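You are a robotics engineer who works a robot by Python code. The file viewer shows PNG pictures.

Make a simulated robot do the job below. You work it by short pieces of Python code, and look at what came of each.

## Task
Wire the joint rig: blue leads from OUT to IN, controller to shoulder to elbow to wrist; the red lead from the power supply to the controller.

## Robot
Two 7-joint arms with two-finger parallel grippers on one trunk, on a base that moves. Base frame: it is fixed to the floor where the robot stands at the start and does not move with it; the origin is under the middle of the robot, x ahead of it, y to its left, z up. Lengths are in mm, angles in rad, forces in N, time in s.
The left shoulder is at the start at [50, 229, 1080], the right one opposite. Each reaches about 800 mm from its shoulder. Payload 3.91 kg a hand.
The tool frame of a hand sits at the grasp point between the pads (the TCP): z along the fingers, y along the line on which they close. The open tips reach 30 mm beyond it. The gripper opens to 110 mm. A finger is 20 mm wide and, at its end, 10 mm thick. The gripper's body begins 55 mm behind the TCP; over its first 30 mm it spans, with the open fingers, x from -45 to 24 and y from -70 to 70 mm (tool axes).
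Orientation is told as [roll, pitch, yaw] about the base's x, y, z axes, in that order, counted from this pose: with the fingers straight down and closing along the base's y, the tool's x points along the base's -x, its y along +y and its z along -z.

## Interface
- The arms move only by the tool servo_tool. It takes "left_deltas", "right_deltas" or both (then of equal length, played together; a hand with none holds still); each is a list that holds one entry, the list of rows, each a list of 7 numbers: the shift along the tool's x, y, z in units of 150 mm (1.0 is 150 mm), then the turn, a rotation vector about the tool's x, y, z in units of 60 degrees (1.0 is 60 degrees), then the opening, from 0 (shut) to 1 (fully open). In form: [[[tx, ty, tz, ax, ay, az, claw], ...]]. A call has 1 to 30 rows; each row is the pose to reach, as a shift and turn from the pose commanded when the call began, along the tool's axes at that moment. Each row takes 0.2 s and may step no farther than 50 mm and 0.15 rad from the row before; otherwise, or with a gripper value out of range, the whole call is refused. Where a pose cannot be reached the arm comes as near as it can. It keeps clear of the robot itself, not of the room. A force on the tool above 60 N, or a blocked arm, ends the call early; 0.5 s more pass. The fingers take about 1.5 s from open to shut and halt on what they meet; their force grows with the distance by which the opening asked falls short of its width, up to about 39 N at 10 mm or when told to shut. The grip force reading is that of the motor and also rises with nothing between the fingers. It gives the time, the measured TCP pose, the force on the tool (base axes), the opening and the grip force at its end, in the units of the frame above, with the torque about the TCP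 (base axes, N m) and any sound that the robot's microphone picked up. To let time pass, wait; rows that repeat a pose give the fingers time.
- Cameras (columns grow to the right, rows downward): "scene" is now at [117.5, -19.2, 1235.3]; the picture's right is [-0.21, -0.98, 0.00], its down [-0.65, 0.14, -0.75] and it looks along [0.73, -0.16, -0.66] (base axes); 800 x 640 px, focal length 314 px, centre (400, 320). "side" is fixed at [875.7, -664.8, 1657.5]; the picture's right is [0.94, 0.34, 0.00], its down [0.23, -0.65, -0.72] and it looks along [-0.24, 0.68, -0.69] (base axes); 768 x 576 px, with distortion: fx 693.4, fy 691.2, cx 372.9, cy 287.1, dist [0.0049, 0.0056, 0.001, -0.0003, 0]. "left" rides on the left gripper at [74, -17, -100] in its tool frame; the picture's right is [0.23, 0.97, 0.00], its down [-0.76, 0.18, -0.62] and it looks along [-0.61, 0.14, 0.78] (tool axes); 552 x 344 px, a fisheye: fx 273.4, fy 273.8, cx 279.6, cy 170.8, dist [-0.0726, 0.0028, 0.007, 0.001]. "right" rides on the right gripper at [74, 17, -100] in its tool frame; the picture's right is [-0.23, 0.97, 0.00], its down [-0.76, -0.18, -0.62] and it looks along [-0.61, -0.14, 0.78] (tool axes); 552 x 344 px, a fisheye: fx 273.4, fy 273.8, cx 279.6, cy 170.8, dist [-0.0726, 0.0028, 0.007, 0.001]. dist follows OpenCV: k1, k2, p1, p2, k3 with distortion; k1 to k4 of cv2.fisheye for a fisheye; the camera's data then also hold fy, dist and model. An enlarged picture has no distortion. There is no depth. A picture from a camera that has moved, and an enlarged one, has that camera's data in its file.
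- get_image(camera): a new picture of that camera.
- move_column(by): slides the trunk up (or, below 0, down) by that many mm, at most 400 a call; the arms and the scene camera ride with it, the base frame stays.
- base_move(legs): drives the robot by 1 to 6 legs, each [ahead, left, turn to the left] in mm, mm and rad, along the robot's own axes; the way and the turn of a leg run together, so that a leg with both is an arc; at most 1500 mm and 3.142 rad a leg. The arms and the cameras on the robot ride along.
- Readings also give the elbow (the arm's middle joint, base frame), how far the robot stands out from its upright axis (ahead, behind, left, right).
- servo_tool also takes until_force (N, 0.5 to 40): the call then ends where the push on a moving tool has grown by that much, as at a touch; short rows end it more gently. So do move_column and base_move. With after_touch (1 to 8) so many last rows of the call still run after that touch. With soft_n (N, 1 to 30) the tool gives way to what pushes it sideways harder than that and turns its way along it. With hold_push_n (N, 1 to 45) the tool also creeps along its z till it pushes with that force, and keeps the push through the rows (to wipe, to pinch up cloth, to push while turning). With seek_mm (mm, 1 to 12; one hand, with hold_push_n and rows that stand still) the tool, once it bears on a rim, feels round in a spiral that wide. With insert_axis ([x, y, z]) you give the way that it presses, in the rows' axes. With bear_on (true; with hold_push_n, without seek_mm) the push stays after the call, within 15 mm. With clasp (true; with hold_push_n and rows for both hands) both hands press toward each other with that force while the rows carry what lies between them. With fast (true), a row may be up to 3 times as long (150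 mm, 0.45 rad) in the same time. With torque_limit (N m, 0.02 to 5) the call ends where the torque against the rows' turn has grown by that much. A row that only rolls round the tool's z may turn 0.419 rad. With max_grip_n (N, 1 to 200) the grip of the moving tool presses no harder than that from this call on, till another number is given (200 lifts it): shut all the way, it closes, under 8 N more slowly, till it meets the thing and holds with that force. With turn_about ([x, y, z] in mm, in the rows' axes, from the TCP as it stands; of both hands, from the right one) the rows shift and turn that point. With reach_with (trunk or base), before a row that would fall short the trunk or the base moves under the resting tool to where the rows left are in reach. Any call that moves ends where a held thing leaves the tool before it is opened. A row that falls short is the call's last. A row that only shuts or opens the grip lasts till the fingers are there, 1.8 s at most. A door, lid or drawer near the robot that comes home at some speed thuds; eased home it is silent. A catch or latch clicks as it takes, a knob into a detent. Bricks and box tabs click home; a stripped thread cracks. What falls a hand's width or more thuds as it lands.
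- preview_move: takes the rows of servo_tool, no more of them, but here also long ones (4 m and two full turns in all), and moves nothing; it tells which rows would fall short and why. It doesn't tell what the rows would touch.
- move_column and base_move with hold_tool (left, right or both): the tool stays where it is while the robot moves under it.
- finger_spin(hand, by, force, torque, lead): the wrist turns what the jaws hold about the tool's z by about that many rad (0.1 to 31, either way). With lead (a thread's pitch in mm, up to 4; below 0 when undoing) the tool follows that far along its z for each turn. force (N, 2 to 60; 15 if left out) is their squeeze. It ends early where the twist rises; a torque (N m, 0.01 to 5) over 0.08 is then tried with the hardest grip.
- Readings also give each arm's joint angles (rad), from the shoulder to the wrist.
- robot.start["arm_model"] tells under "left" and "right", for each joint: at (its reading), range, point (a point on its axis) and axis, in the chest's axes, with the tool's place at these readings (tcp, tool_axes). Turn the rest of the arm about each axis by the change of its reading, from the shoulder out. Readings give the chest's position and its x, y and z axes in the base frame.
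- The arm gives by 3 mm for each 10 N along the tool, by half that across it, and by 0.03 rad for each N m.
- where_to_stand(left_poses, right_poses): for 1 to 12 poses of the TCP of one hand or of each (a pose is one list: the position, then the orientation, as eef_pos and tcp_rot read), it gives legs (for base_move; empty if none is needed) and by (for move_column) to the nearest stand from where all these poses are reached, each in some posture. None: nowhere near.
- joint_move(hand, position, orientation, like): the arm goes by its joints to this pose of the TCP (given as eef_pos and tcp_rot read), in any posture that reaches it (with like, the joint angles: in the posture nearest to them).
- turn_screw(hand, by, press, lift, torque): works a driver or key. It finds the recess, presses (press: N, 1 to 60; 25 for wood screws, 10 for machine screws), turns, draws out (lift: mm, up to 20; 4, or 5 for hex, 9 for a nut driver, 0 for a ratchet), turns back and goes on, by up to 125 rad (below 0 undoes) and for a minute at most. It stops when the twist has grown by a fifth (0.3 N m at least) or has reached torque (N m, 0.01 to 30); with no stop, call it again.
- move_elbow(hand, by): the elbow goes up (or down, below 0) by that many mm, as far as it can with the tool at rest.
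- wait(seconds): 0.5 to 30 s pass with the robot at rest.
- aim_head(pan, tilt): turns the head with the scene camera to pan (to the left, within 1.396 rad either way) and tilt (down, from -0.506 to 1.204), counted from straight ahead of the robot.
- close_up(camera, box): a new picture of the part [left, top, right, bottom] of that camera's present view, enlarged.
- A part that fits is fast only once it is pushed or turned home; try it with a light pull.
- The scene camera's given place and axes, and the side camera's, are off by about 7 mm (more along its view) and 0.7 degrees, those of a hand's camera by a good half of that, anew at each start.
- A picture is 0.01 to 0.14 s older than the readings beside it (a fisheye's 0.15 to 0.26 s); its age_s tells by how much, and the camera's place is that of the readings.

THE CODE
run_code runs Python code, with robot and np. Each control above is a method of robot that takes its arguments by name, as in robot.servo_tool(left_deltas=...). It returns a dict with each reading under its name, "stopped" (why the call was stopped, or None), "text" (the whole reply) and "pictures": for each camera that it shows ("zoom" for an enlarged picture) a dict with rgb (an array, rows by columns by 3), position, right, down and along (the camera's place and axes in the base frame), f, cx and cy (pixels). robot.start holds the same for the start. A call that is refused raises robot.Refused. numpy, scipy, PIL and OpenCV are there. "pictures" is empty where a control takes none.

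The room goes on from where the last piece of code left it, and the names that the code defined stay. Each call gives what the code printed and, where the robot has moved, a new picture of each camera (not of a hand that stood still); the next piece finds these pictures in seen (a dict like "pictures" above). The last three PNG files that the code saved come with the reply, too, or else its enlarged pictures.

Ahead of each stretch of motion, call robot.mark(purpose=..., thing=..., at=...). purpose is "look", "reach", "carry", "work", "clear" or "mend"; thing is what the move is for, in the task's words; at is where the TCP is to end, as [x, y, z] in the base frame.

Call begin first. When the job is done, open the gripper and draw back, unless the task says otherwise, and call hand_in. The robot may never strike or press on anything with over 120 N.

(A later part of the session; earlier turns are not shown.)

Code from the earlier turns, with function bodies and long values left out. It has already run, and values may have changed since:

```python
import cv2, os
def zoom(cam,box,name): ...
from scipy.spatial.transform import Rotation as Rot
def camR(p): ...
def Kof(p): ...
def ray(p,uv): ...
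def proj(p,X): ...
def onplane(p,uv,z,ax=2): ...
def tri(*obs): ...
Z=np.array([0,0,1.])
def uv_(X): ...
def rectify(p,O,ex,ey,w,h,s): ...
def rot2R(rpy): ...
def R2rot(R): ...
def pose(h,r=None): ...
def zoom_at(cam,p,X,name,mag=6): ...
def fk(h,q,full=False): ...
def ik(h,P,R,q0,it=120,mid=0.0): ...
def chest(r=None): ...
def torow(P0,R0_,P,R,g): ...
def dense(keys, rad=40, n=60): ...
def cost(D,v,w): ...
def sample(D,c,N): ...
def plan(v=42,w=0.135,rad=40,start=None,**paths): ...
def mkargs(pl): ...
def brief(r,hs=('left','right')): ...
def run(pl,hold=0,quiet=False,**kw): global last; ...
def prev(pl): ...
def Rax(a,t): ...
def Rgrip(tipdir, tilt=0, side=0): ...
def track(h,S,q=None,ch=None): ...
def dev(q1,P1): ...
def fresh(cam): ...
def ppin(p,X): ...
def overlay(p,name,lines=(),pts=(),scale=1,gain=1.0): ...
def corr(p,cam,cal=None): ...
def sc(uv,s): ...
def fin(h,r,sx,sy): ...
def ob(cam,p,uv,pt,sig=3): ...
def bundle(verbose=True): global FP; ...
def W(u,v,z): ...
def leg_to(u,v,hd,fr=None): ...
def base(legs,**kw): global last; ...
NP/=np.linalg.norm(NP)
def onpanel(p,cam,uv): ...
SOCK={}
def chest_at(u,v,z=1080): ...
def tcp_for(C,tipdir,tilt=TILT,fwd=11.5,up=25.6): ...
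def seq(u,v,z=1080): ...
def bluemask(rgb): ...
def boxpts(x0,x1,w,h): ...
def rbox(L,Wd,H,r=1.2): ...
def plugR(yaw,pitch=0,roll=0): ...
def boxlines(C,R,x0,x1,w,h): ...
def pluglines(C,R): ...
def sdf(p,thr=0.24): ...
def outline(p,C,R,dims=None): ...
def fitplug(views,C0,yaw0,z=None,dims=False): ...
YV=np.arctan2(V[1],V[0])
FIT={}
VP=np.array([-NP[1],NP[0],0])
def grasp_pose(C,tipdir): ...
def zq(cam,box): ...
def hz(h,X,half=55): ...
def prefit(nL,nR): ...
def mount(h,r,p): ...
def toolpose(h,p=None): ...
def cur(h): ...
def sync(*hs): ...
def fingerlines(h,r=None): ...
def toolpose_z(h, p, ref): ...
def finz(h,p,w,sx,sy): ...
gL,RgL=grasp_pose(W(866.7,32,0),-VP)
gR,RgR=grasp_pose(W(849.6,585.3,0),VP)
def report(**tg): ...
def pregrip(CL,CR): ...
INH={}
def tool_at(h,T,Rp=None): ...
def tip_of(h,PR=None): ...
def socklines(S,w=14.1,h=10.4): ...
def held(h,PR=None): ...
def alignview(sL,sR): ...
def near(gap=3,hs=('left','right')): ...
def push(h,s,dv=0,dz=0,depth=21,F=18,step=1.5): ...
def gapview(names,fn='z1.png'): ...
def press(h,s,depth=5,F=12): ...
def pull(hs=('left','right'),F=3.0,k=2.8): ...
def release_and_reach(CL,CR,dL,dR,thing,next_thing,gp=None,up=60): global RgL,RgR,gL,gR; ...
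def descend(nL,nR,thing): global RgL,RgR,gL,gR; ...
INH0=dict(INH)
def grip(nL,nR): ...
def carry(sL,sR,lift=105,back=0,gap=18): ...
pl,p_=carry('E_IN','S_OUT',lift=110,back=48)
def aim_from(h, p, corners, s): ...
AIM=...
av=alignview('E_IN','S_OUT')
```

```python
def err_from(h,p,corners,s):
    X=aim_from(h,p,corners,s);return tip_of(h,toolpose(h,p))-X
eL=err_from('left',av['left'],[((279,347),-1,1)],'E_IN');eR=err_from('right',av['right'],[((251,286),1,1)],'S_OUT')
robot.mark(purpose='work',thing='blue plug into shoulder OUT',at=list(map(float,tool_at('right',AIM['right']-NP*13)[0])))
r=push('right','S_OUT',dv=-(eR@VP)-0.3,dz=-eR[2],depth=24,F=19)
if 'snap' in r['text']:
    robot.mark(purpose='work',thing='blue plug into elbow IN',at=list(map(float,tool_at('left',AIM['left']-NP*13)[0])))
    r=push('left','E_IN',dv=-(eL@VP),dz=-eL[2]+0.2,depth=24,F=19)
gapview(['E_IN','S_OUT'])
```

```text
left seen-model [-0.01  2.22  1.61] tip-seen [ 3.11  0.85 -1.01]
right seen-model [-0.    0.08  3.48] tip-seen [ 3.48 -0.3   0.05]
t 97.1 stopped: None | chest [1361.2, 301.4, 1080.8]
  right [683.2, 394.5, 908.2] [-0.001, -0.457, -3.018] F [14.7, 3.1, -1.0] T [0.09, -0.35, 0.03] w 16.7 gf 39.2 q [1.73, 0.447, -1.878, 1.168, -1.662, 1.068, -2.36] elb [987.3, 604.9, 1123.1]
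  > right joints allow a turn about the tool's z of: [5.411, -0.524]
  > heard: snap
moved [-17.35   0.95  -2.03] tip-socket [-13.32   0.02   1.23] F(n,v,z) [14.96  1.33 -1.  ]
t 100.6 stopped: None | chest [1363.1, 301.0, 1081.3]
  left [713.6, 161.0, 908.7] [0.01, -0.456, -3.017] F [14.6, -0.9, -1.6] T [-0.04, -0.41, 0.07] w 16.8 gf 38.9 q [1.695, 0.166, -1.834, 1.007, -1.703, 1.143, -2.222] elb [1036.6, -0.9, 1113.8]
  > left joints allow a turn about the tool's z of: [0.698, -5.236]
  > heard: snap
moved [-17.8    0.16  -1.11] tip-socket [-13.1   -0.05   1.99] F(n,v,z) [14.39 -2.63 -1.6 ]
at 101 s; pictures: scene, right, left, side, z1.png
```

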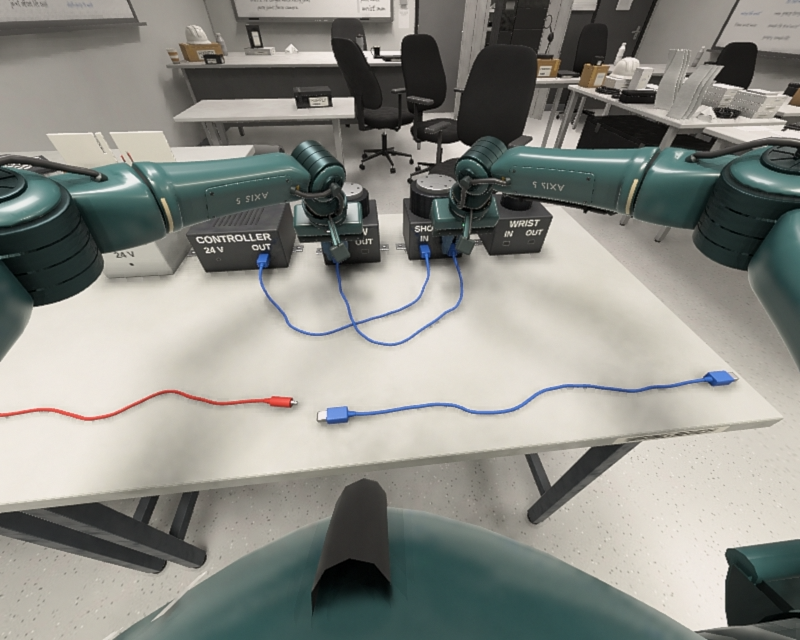

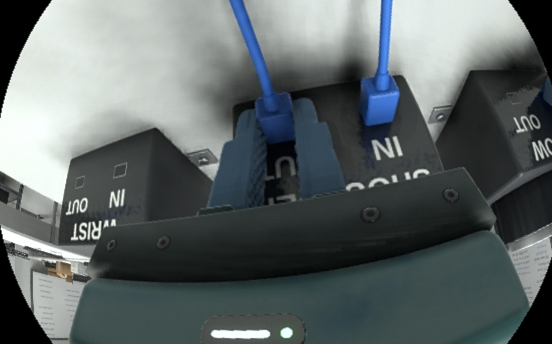

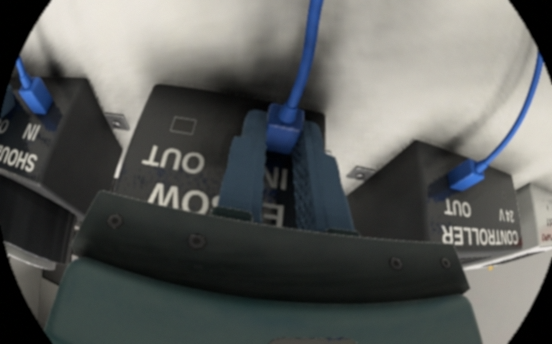

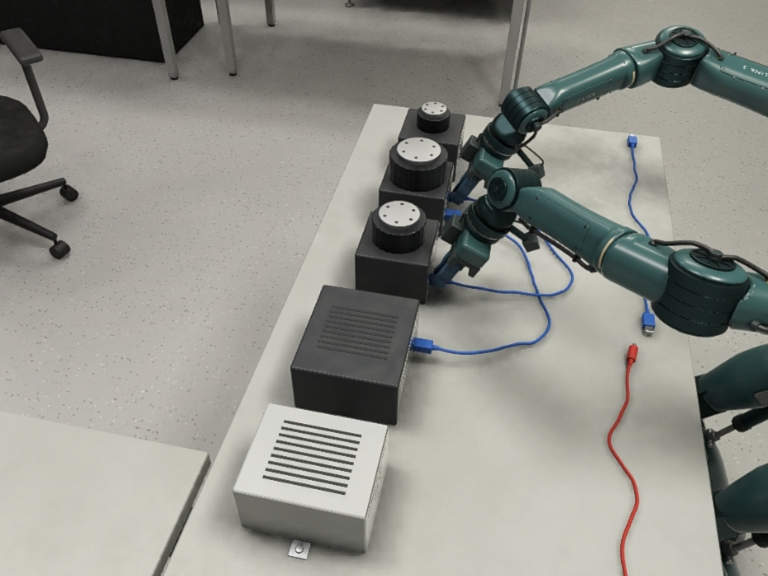

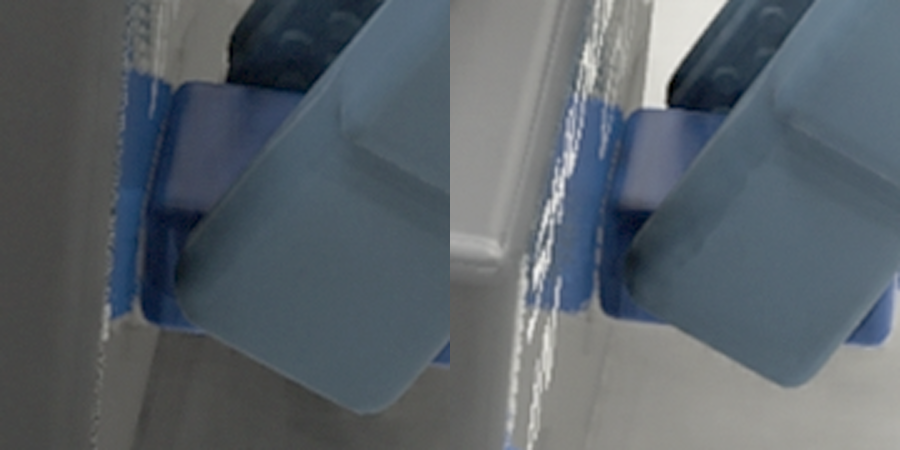

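```python
robot.mark(purpose='work',thing='light pull on the blue plugs',at=list(map(float,pose('left')[0])))
r=pull(F=3.5,k=2.3);print(r['left_mean force'],r['right_mean force'])
gapview(['E_IN','S_OUT'])
S7=fresh('scene');D7=fresh('side')
for n in('b3L','b3R'):
    a=zoom_at('scene',S7,FIT[n][0],'z2.png');b=zoom_at('side',D7,FIT[n][0],'z2.png')
    C,yaw,dm,e=fitplug([('scene',a),('side',b)],*FIT[n],z=856.6);print(n,uv_(C),(yaw-YV+np.pi/2)%np.pi-np.pi/2,e);FIT[n]=(C,yaw)
os.remove('z2.png')
```

```text
t 101.7 stopped: None | chest [1360.1, 301.6, 1081.7]
  left [714.0, 160.9, 908.2] [0.006, -0.474, -3.015] F [1.5, -1.5, -2.5] T [-0.08, -0.08, 0.05] w 16.6 gf 39.4 q [1.702, 0.182, -1.84, 1.049, -1.723, 1.131, -2.189] elb [1034.6, -5.2, 1116.0]
  right [683.6, 394.5, 907.7] [0.001, -0.472, -3.019] F [-1.2, 2.5, -2.9] T [0.05, -0.04, -0.06] w 16.7 gf 38.3 q [1.735, 0.461, -1.883, 1.199, -1.686, 1.054, -2.328] elb [987.9, 612.8, 1122.5]
  > left joints allow a turn about the tool's z of: [0.698, -5.236]
  > right joints allow a turn about the tool's z of: [5.411, -0.524]
left F(n,v,z) [ 1.31 -1.67 -2.5 ]
right F(n,v,z) [-0.89  2.63 -2.9 ]
[1.34, -1.75, -1.55] [-1.61, 1.79, -2.54]
b3L [1057.72   84.69  856.59] 0.010609272423645955 0.49878089046990226
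b3R [1053.2   636.95  856.61] 0.006172784335748638 0.7138699332346399
at 102 s; pictures: scene, side, z1.png
```

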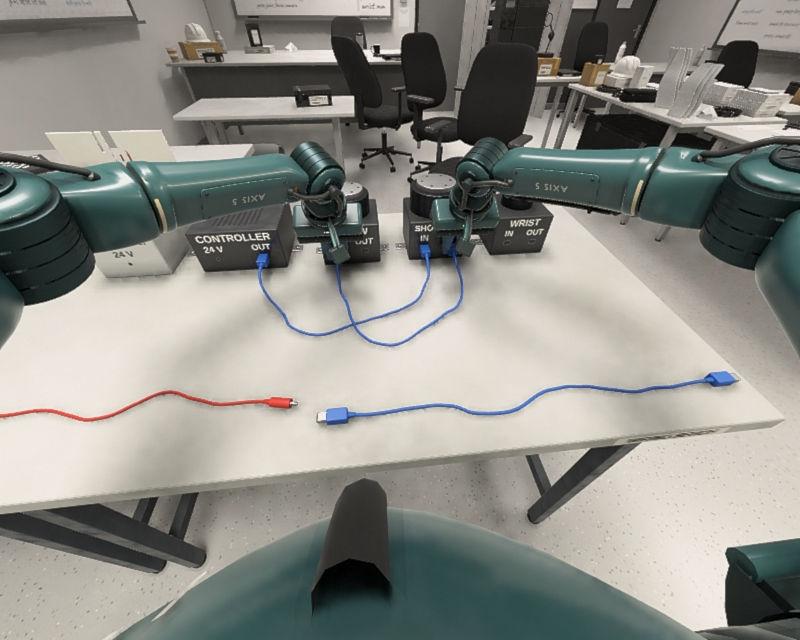

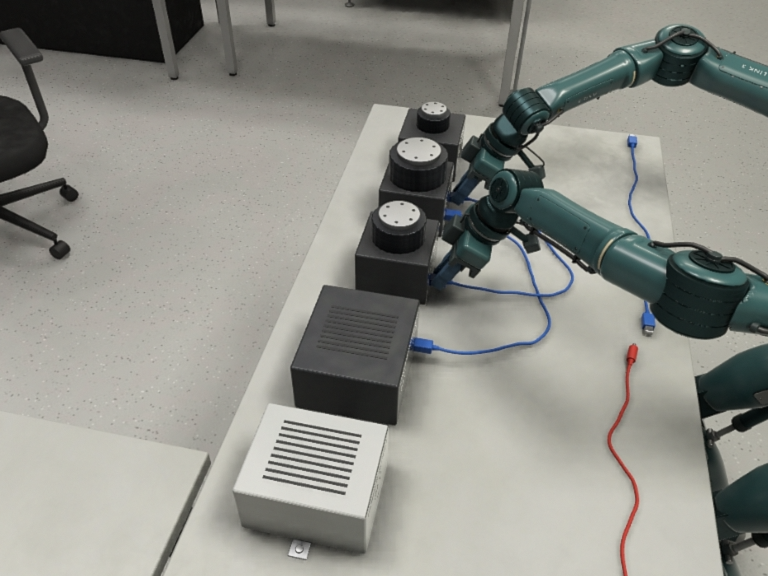

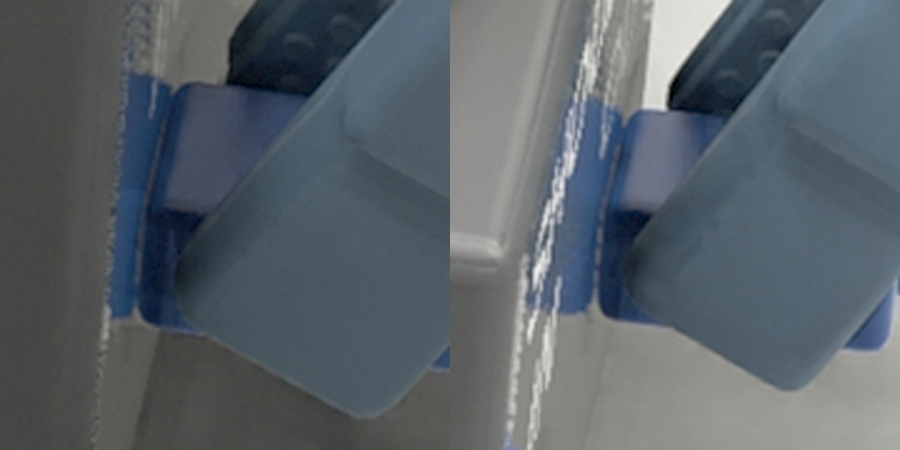

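```python
pl={}
for h,d in(('left',2.2),('right',0.9)):
    P,R=cur(h);pl[h]=[(P+NP*d*t,R,0.0) for t in(0.6,1,1,1)]
r=run(pl);fl,fr=np.array(r['left_mean force'])@NP,np.array(r['right_mean force'])@NP;print(fl,fr)
gapview(['E_IN','S_OUT'])
if fl<-1.5 and fr<-1.5:
    r=release_and_reach(FIT['b3L'][0],FIT['b3R'][0],-VP,VP,'blue lead, shoulder to elbow','blue lead, elbow to wrist')
```

```text
t 102.6 stopped: None | chest [1359.8, 301.6, 1081.8]
  left [714.0, 160.7, 909.3] [0.006, -0.48, -3.015] F [-3.1, -2.9, -1.7] T [-0.07, 0.03, 0.07] w 16.6 gf 38.8 q [1.703, 0.187, -1.841, 1.058, -1.73, 1.126, -2.18] elb [1037.8, -7.5, 1116.2]
  right [684.3, 394.5, 908.2] [0.003, -0.477, -3.021] F [-3.5, 1.2, -2.5] T [0.07, 0.03, -0.05] w 16.7 gf 38.9 q [1.737, 0.463, -1.885, 1.204, -1.691, 1.052, -2.323] elb [988.5, 608.7, 1121.0]
  > left joints allow a turn about the tool's z of: [0.698, -5.236]
  > right joints allow a turn about the tool's z of: [5.411, -0.524]
-3.3328280256023155 -3.012862515721827
[235, 239, 260, 284, 308, 333, 357, 381, 405, 430, 454, 478, 503, 526, 528, 528]
every row is in reach
t 107.7 stopped: None | chest [1360.1, 300.1, 1080.3]
  left [1038.3, 222.4, 903.8] [0.001, -0.473, -1.448] F [0.4, -0.5, 0.4] T [-0.01, 0.02, 0.02] w 28.8 gf 0.0 q [1.927, 0.072, -1.909, 1.871, -1.246, 1.653, 0.11] elb [1048.2, 28.0, 1183.0]
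  right [969.7, 748.3, 901.4] [0.007, -0.465, 1.699] F [-0.2, -0.2, 0.0] T [0.0, 0.0, 0.0] w 29.0 gf 0.1 q [2.033, 1.597, -2.061, 2.124, -2.009, 1.775, -1.091] elb [1231.0, 830.1, 1078.0]
  > left joints allow a turn about the tool's z of: [3.142, -3.316]
  > right joints allow a turn about the tool's z of: [4.014, -1.92]
at 108 s; pictures: scene, right, left, side, z1.png
```

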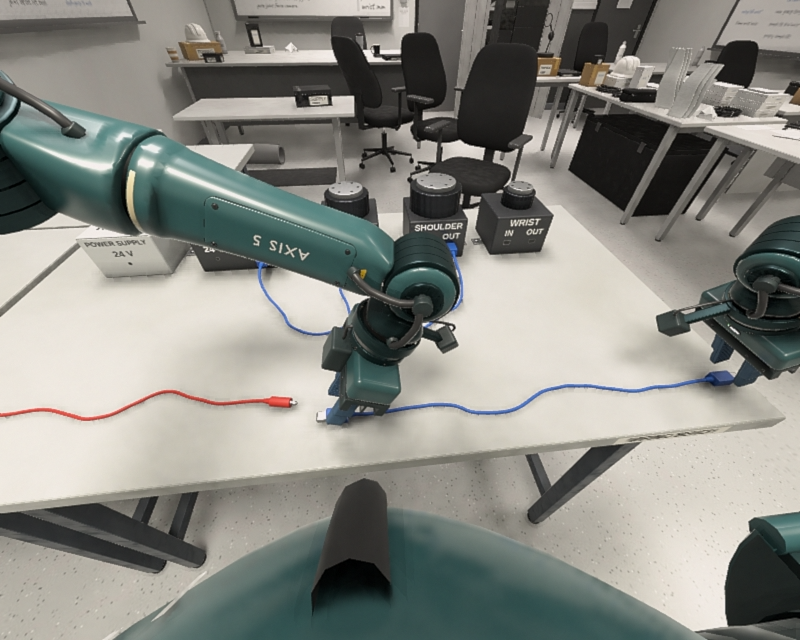

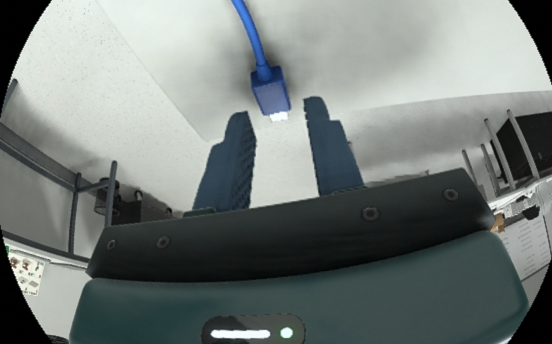

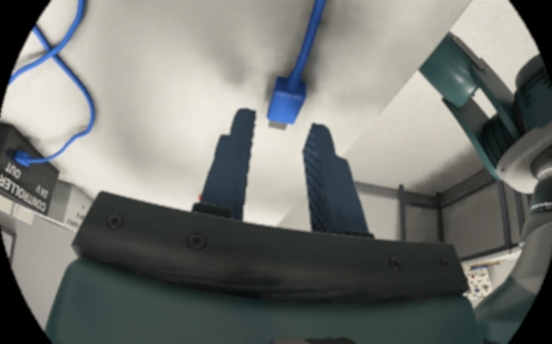

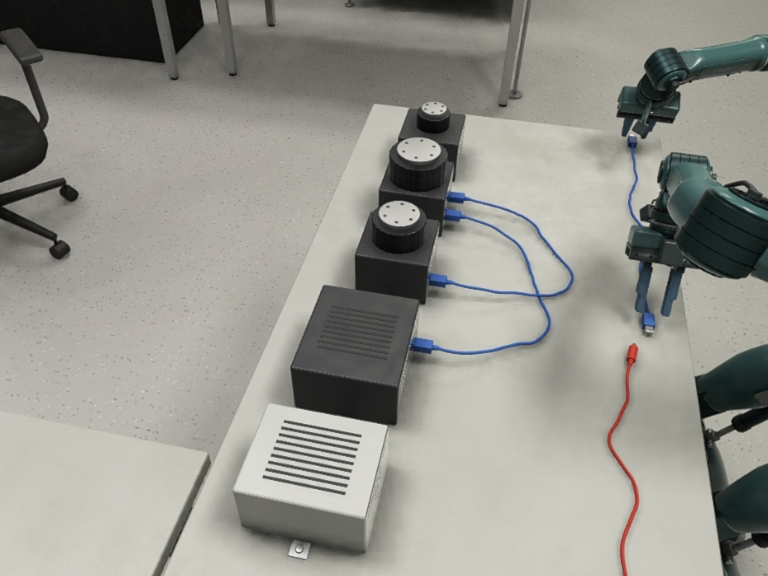

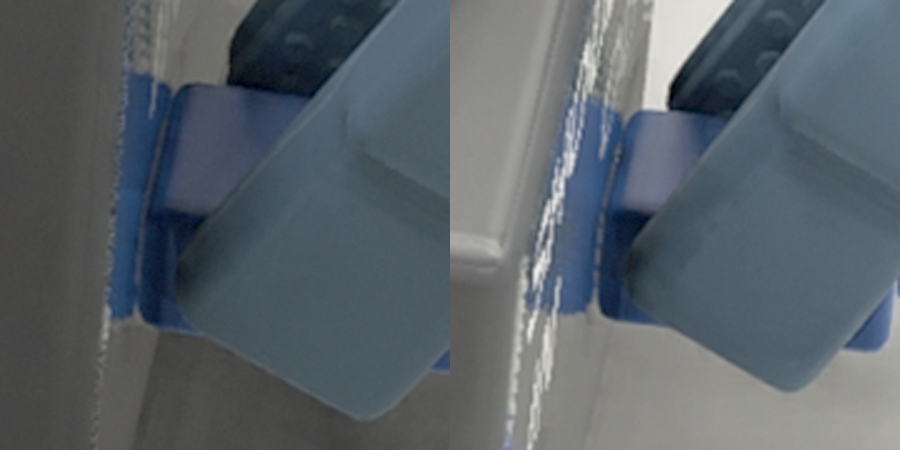

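```python
r=descend('b3L','b3R','blue lead, elbow to wrist')
ok=not r['stopped'] and all(np.linalg.norm(toolpose(h)[0]-g)<3 for h,g in(('left',gL),('right',gR)))
if ok: grip('b3L','b3R')
```

```text
b3L prior [1057.72   84.69  856.59] hand [1057.57   84.91  856.6 ] 0.016 1.7 free [1058.39   80.69  852.69] 0.8
b3R prior [1053.2   636.95  856.61] hand [1053.91  636.21  856.6 ] 0.001 0.92 free [1054.08  637.24  855.57] 0.74
left cam-reading [-0.83  0.01 -0.17]
right cam-reading [ 0.55 -1.17  0.34]
t 109.3 stopped: None | chest [1360.1, 299.9, 1080.4]
  left [1037.3, 221.7, 882.7] [0.004, -0.47, -1.449] F [0.5, 0.5, -1.1] T [0.04, 0.02, -0.03] w 28.8 gf 0.1 q [1.887, 0.059, -1.944, 1.871, -1.286, 1.62, 0.126] elb [1041.3, 30.9, 1170.2]
  right [971.5, 745.2, 881.0] [-0.003, -0.473, 1.698] F [-0.7, -1.0, 2.2] T [-0.02, 0.04, 0.0] w 28.4 gf 0.2 q [1.988, 1.583, -2.089, 2.124, -2.035, 1.731, -1.049] elb [1232.0, 826.6, 1079.0]
  > left joints allow a turn about the tool's z of: [3.142, -3.142]
  > right joints allow a turn about the tool's z of: [4.014, -1.92]
left at [1057.24   96.79  882.79] err [-0.25  0.04  0.59] rot err [ 1.36 -4.42 -1.01]
right at [1053.7   623.8   881.68] err [-0.29 -0.93 -0.52] rot err [ 2.66 -1.67 -0.63]
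t 110.3 stopped: None | chest [1360.0, 300.0, 1080.3]
  left [1037.4, 221.6, 882.7] [0.004, -0.47, -1.449] F [-0.7, -0.5, -0.2] T [0.0, -0.03, -0.03] w 16.7 gf 39.0 q [1.887, 0.061, -1.944, 1.873, -1.286, 1.62, 0.126] elb [1041.3, 30.9, 1170.2]
  right [971.6, 745.2, 881.0] [-0.003, -0.473, 1.698] F [0.0, 0.5, 0.3] T [0.0, 0.02, 0.02] w 16.5 gf 39.0 q [1.986, 1.585, -2.087, 2.124, -2.035, 1.731, -1.049] elb [1232.0, 826.6, 1079.0]
  > left joints allow a turn about the tool's z of: [3.142, -3.142]
  > right joints allow a turn about the tool's z of: [4.014, -1.92]
left t by poses [ 1.17  0.   28.72] first grip [ 1.88  0.   29.46] pixel shift -1 13 0.97
right t by poses [-0.2   0.   27.94] first grip [ 0.9  0.  27.8] pixel shift 0 1 0.98
at 110 s; pictures: scene, right, left, side, z1.png
```

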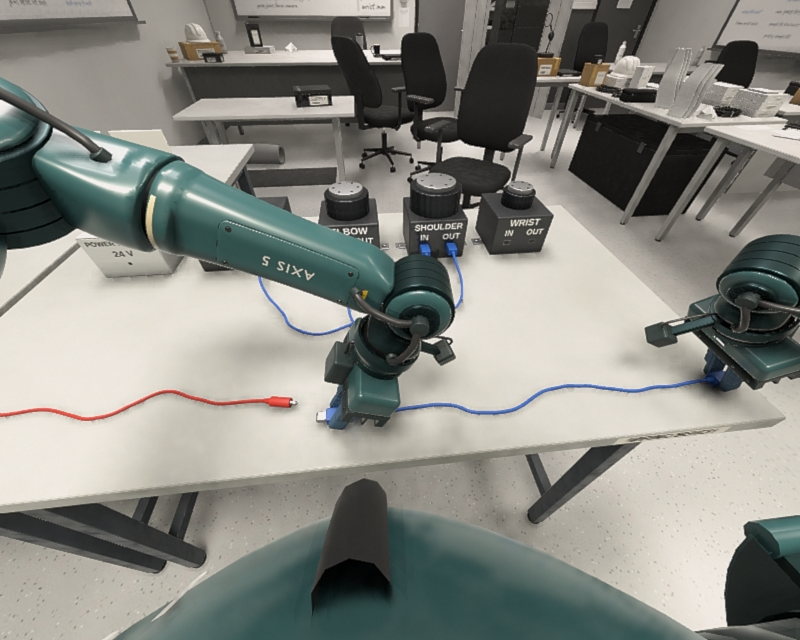

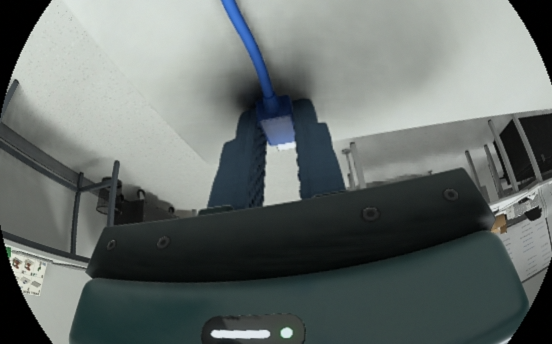

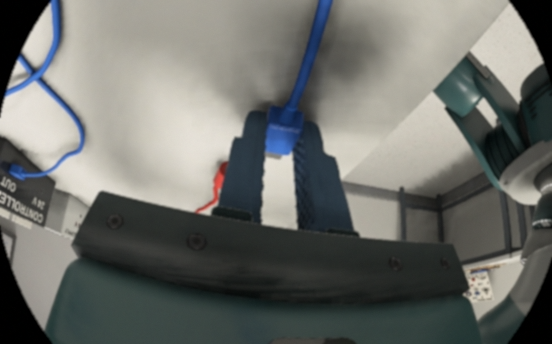

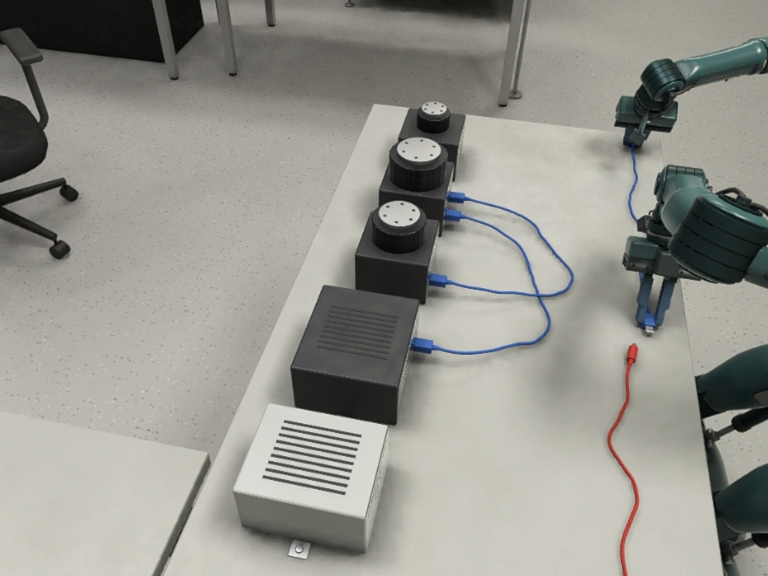

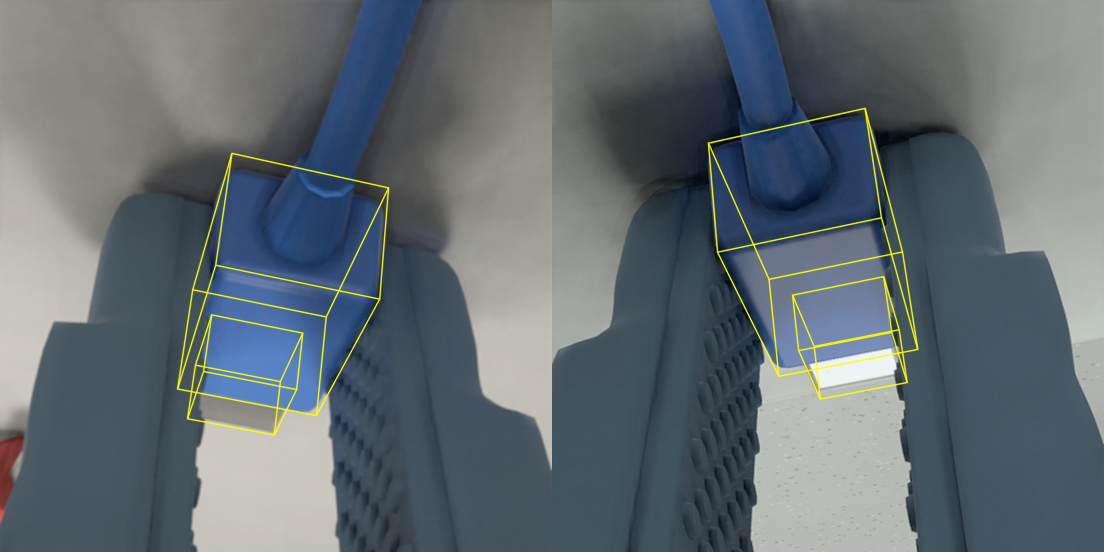

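```python
INH['left']=(np.array([0.8,0,28.6]),INH0['left'][1]);INH['right']=(np.array([0.6,0,27.9]),INH0['right'][1])
for s in('E_OUT','W_IN'): SOCK[s]=SOCK[s]+Z*1.0
pl,p_=carry('E_OUT','W_IN',lift=115,gap=16)
robot.mark(purpose='carry',thing='blue lead, elbow OUT to wrist IN',at=list(map(float,pl['left'][-1][0])))
if 'every row' in p_['text']: r=run(pl)
```

```text
[524, 516, 508, 494, 477, 461, 446, 430, 414, 398, 382, 366, 350, 334, 318, 304, 301, 301, 301, 301]
every row is in reach
t 114.8 stopped: None | chest [1361.1, 301.4, 1079.1]
  left [735.7, 221.4, 906.6] [0.0, -0.472, -3.015] F [-0.3, 0.6, -0.3] T [0.01, 0.01, -0.01] w 16.4 gf 39.0 q [1.724, 0.086, -1.857, 1.091, -1.726, 1.155, -2.053] elb [1034.6, 22.5, 1124.8]
  right [697.1, 519.6, 904.3] [0.001, -0.472, -3.018] F [-0.5, 0.0, 0.1] T [0.01, -0.01, 0.01] w 17.2 gf 39.1 q [1.796, 0.77, -1.953, 1.354, -1.639, 0.991, -2.505] elb [1026.5, 693.6, 1121.8]
  > left joints allow a turn about the tool's z of: [0.873, -5.411]
  > right joints allow a turn about the tool's z of: [5.411, -0.349]
at 115 s; pictures: scene, right, left, side
```

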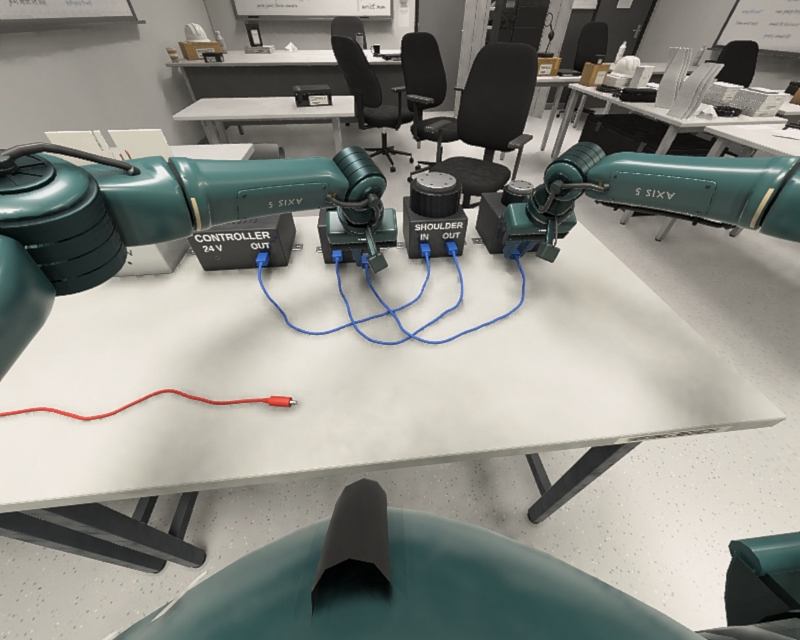

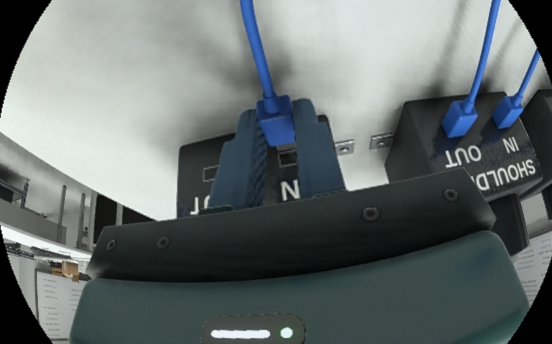

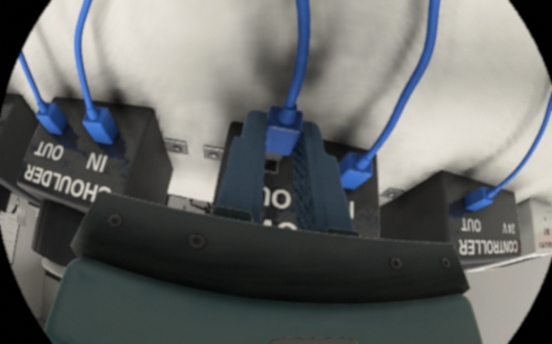

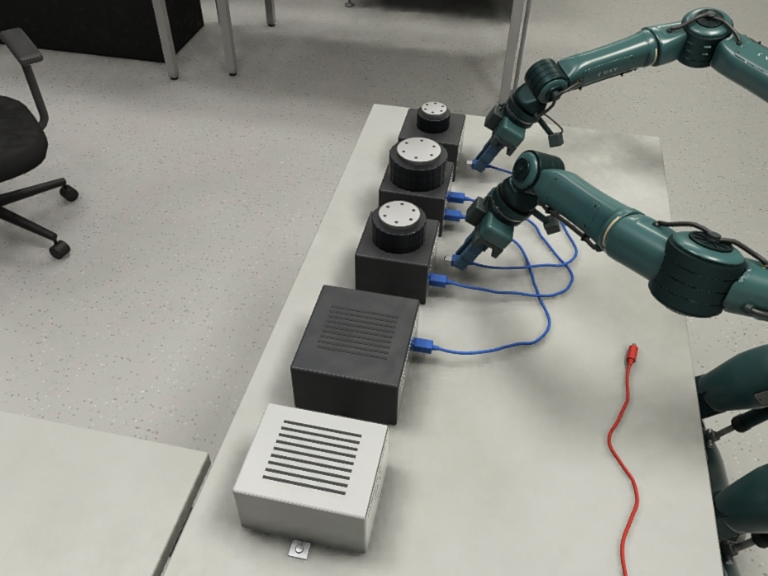

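```python
av=alignview('E_OUT','W_IN')
```

```text
left tip-socket (n,v,z) [16.65  3.57  0.17] rot [ 1.07  1.28 -1.7 ] pred socket px [221.83 347.36]
right tip-socket (n,v,z) [15.81 -0.45 -1.32] rot [-0.85 -0.71 -4.8 ] pred socket px [329.69 302.32]
at 115 s; pictures: z1.png, z2.png, z3.png
```

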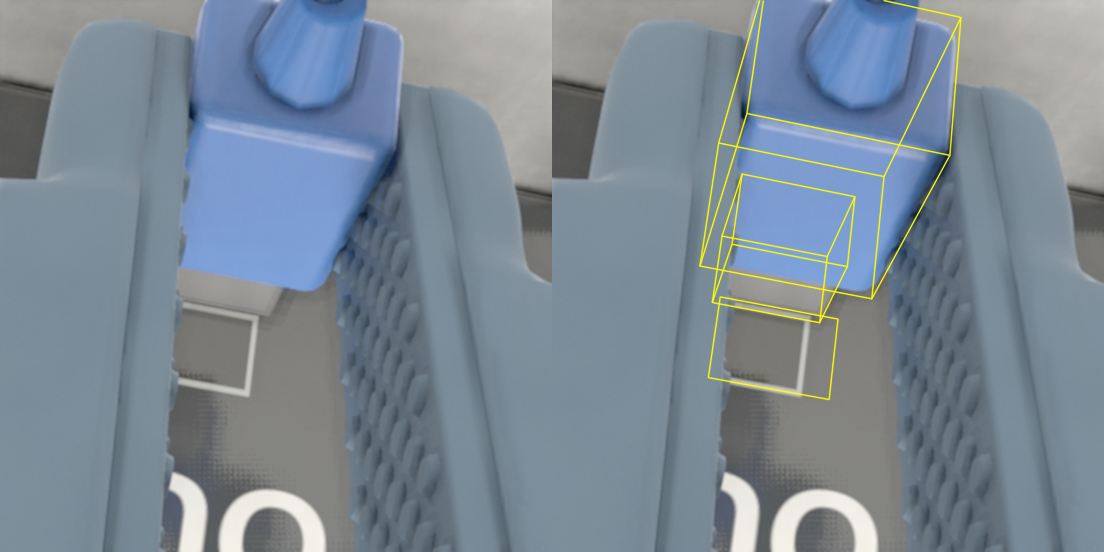

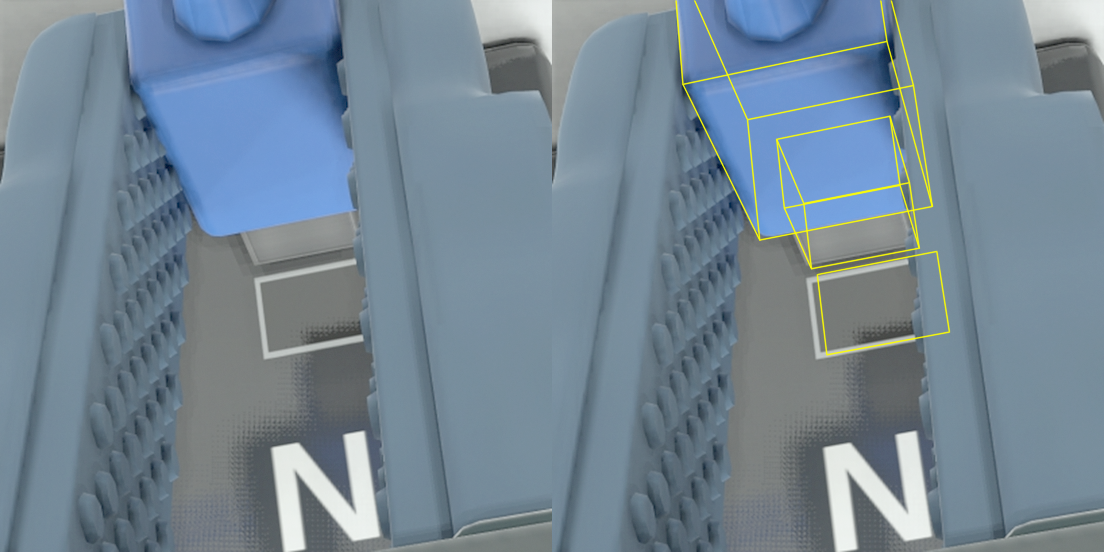

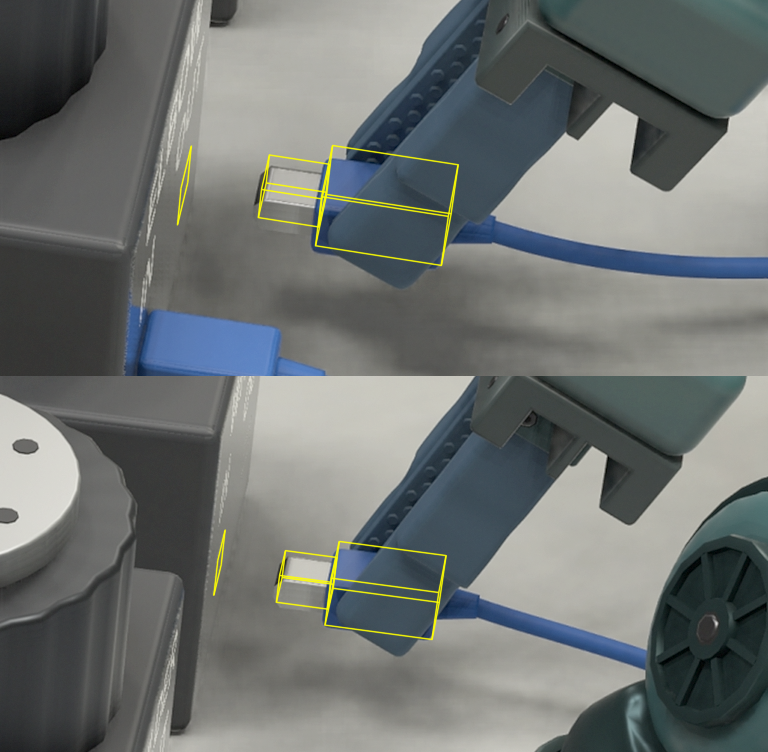

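```python
AIM={'left':aim_from('left',av['left'],[((256,318),-1,-1),((247,395),-1,1)],'E_OUT')+Z*0.3,'right':aim_from('right',av['right'],[((256,280),1,-1),((266,357),1,1)],'W_IN')-VP*0.3}
robot.mark(purpose='carry',thing='blue lead, elbow OUT to wrist IN',at=list(map(float,tool_at('left',AIM['left']-NP*13)[0])))
near()
av=alignview('E_OUT','W_IN');os.remove('z3.png')
```

```text
left seen-model [-0.02  3.43  0.4 ] tip-seen [16.67  0.13 -0.24]
right seen-model [-0.01  1.1   0.34] tip-seen [15.82 -1.55 -1.66]
t 115.9 stopped: None | chest [1360.9, 301.4, 1079.1]
  left [723.4, 220.1, 908.5] [0.0, -0.472, -3.015] F [0.6, 0.1, -0.7] T [0.0, -0.01, 0.01] w 16.4 gf 39.1 q [1.707, 0.052, -1.848, 0.997, -1.71, 1.15, -2.115] elb [1033.8, 35.5, 1117.5]
  right [684.0, 520.4, 905.3] [0.002, -0.472, -3.015] F [0.5, 0.3, 0.0] T [-0.03, -0.02, -0.01] w 17.2 gf 39.1 q [1.778, 0.735, -1.939, 1.278, -1.613, 0.993, -2.553] elb [1023.2, 685.6, 1120.5]
  > left joints allow a turn about the tool's z of: [0.873, -5.236]
  > right joints allow a turn about the tool's z of: [5.585, -0.349]
left tip-aim [ 2.55 -0.96 -0.13] by reading [ 3.72 -0.6   0.46] rot [-0.5  -0.89 -1.25]
right tip-aim [ 1.82  0.04 -1.56] by reading [ 2.46  0.54 -1.87] rot [-0.13 -0.1  -1.27]
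left tip-socket (n,v,z) [2.52 2.47 0.57] rot [-0.5  -0.89 -1.25] pred socket px [236.8  288.81]
right tip-socket (n,v,z) [ 1.82  0.84 -1.22] rot [-0.13 -0.1  -1.27] pred socket px [320.18 241.62]
at 116 s; pictures: scene, right, left, side, z1.png, z2.png
```

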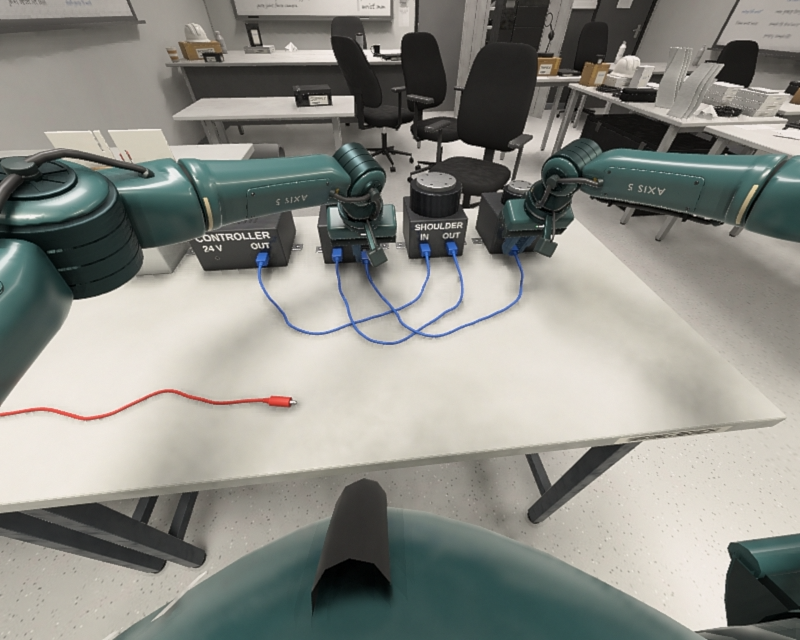

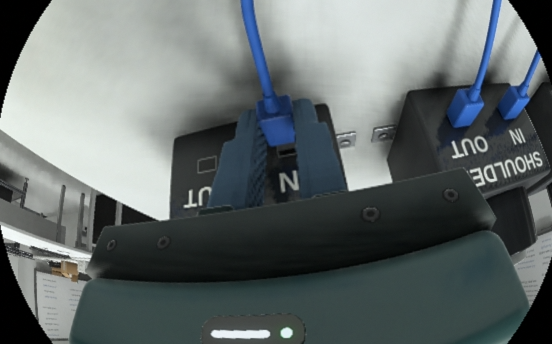

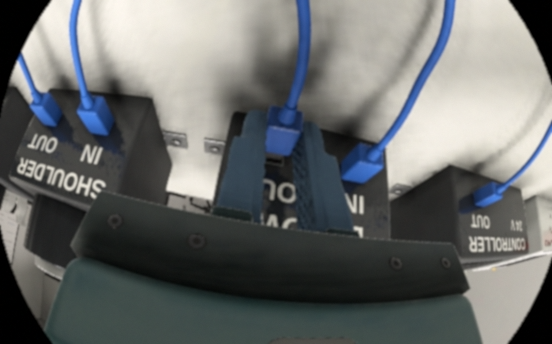

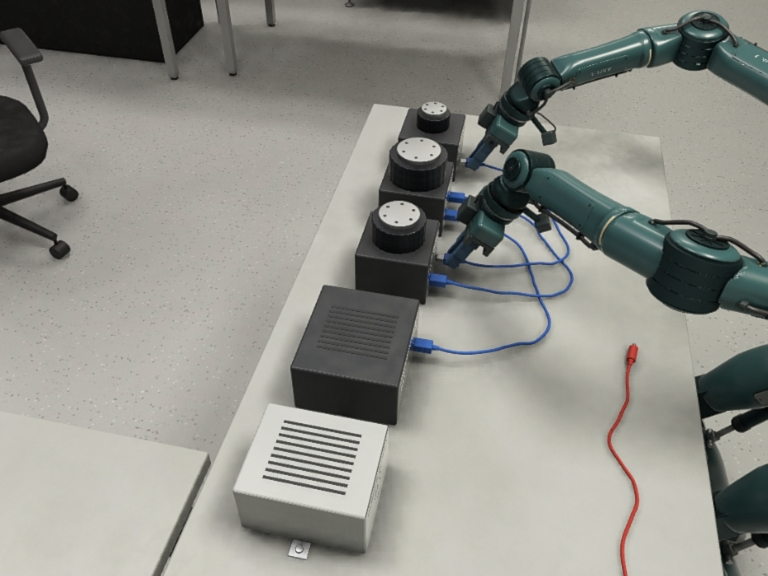

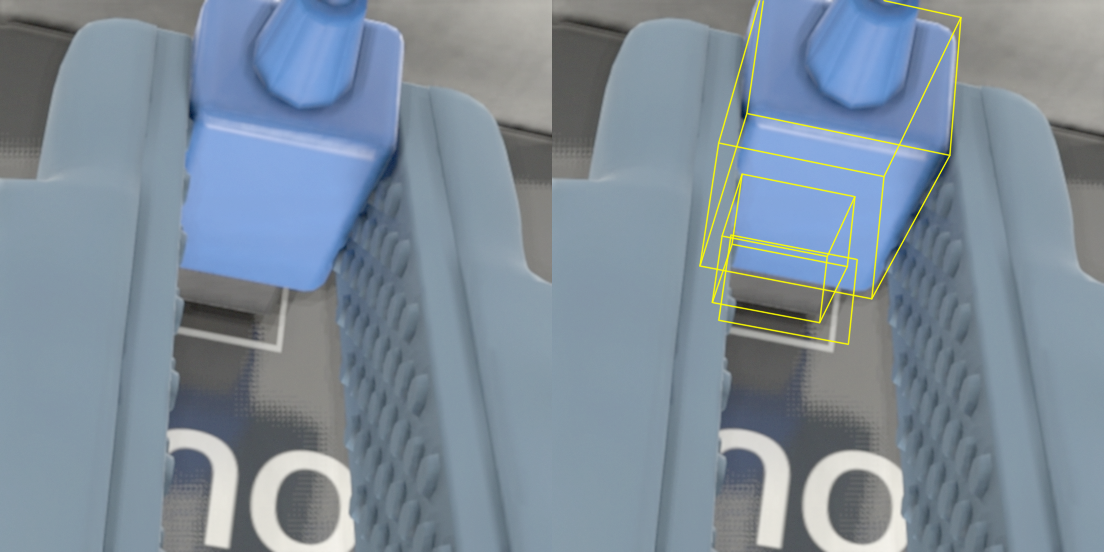

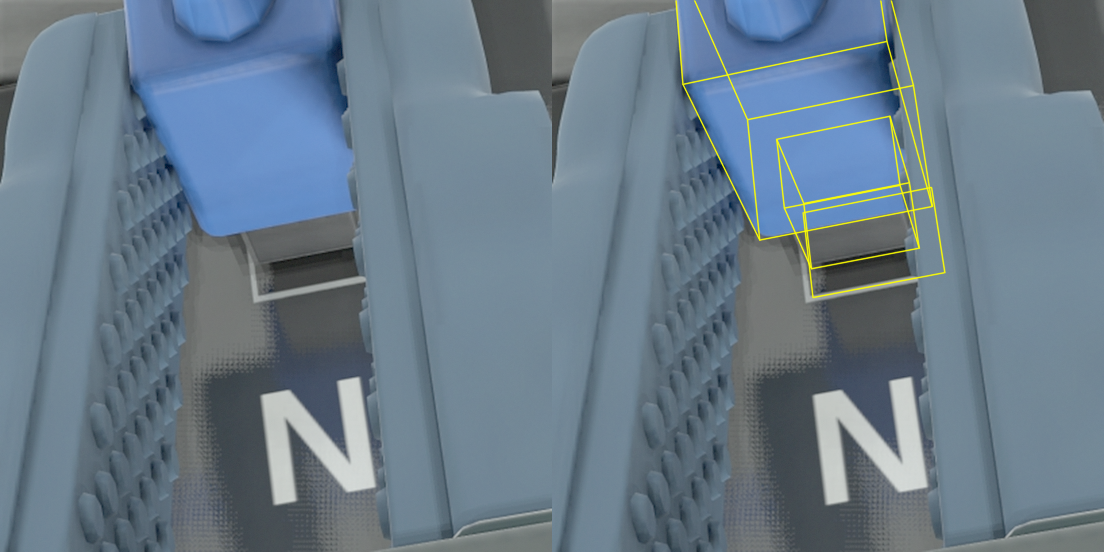

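```python
eL=err_from('left',av['left'],[((279,350),-1,1)],'E_OUT');eR=err_from('right',av['right'],[((255,301),1,1)],'W_IN')
robot.mark(purpose='work',thing='blue plug into elbow OUT',at=list(map(float,tool_at('left',AIM['left']-NP*13)[0])))
r=push('left','E_OUT',dv=-(eL@VP),dz=-eL[2]-0.2,depth=24,F=19)
if 'snap' in r['text']:
    robot.mark(purpose='work',thing='blue plug into wrist IN',at=list(map(float,tool_at('right',AIM['right']-NP*13)[0])))
    r=push('right','W_IN',dv=-(eR@VP)-0.2,dz=-eR[2]-0.6,depth=24,F=19)
gapview(['E_OUT','W_IN'])
```

```text
left seen-model [-0.01  1.7   1.14] tip-seen [ 2.53  0.77 -0.57]
right seen-model [-0.    0.68  0.39] tip-seen [ 1.82  0.16 -1.61]
t 119.8 stopped: stopped in row 16 (left hand): the force on the tool changed by as much as was asked; the commanded pose now lies on the row's line, as far along as the tool got | chest [1361.2, 301.4, 1079.1]
  left [707.2, 215.8, 908.1] [0.003, -0.452, -3.018] F [3.7, -1.0, 0.6] T [-0.01, -0.08, 0.0] w 16.4 gf 39.3 q [1.684, 0.0, -1.827, 0.85, -1.676, 1.164, -2.22] elb [1029.9, 50.3, 1108.1]
  > left joints allow a turn about the tool's z of: [0.698, -5.236]
  > heard: snap
  > stopped in row 16 (left hand): the force on the tool changed by as much as was asked; the commanded pose now lies on the row's line, as far along as the tool got
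moved [-15.38  -1.91   0.13] tip-socket [-13.21   0.53   0.56] F(n,v,z) [ 3.55 -1.43  0.6 ]
t 123.8 stopped: stopped in row 16 (right hand): the force on the tool changed by as much as was asked; the commanded pose now lies on the row's line, as far along as the tool got | chest [1361.4, 301.5, 1079.1]
  right [667.9, 518.1, 906.2] [-0.003, -0.456, -3.019] F [3.9, 0.8, -1.0] T [0.01, -0.05, 0.01] w 16.6 gf 39.3 q [1.754, 0.674, -1.916, 1.159, -1.571, 1.016, -2.623] elb [1009.2, 670.5, 1118.6]
  > right joints allow a turn about the tool's z of: [5.585, -0.349]
  > heard: snap
  > stopped in row 16 (right hand): the force on the tool changed by as much as was asked; the commanded pose now lies on the row's line, as far along as the tool got
moved [-16.04   0.85  -0.32] tip-socket [-14.67  -0.47   0.5 ] F(n,v,z) [ 3.97  0.33 -1.  ]
at 124 s; pictures: scene, right, left, side, z1.png
```

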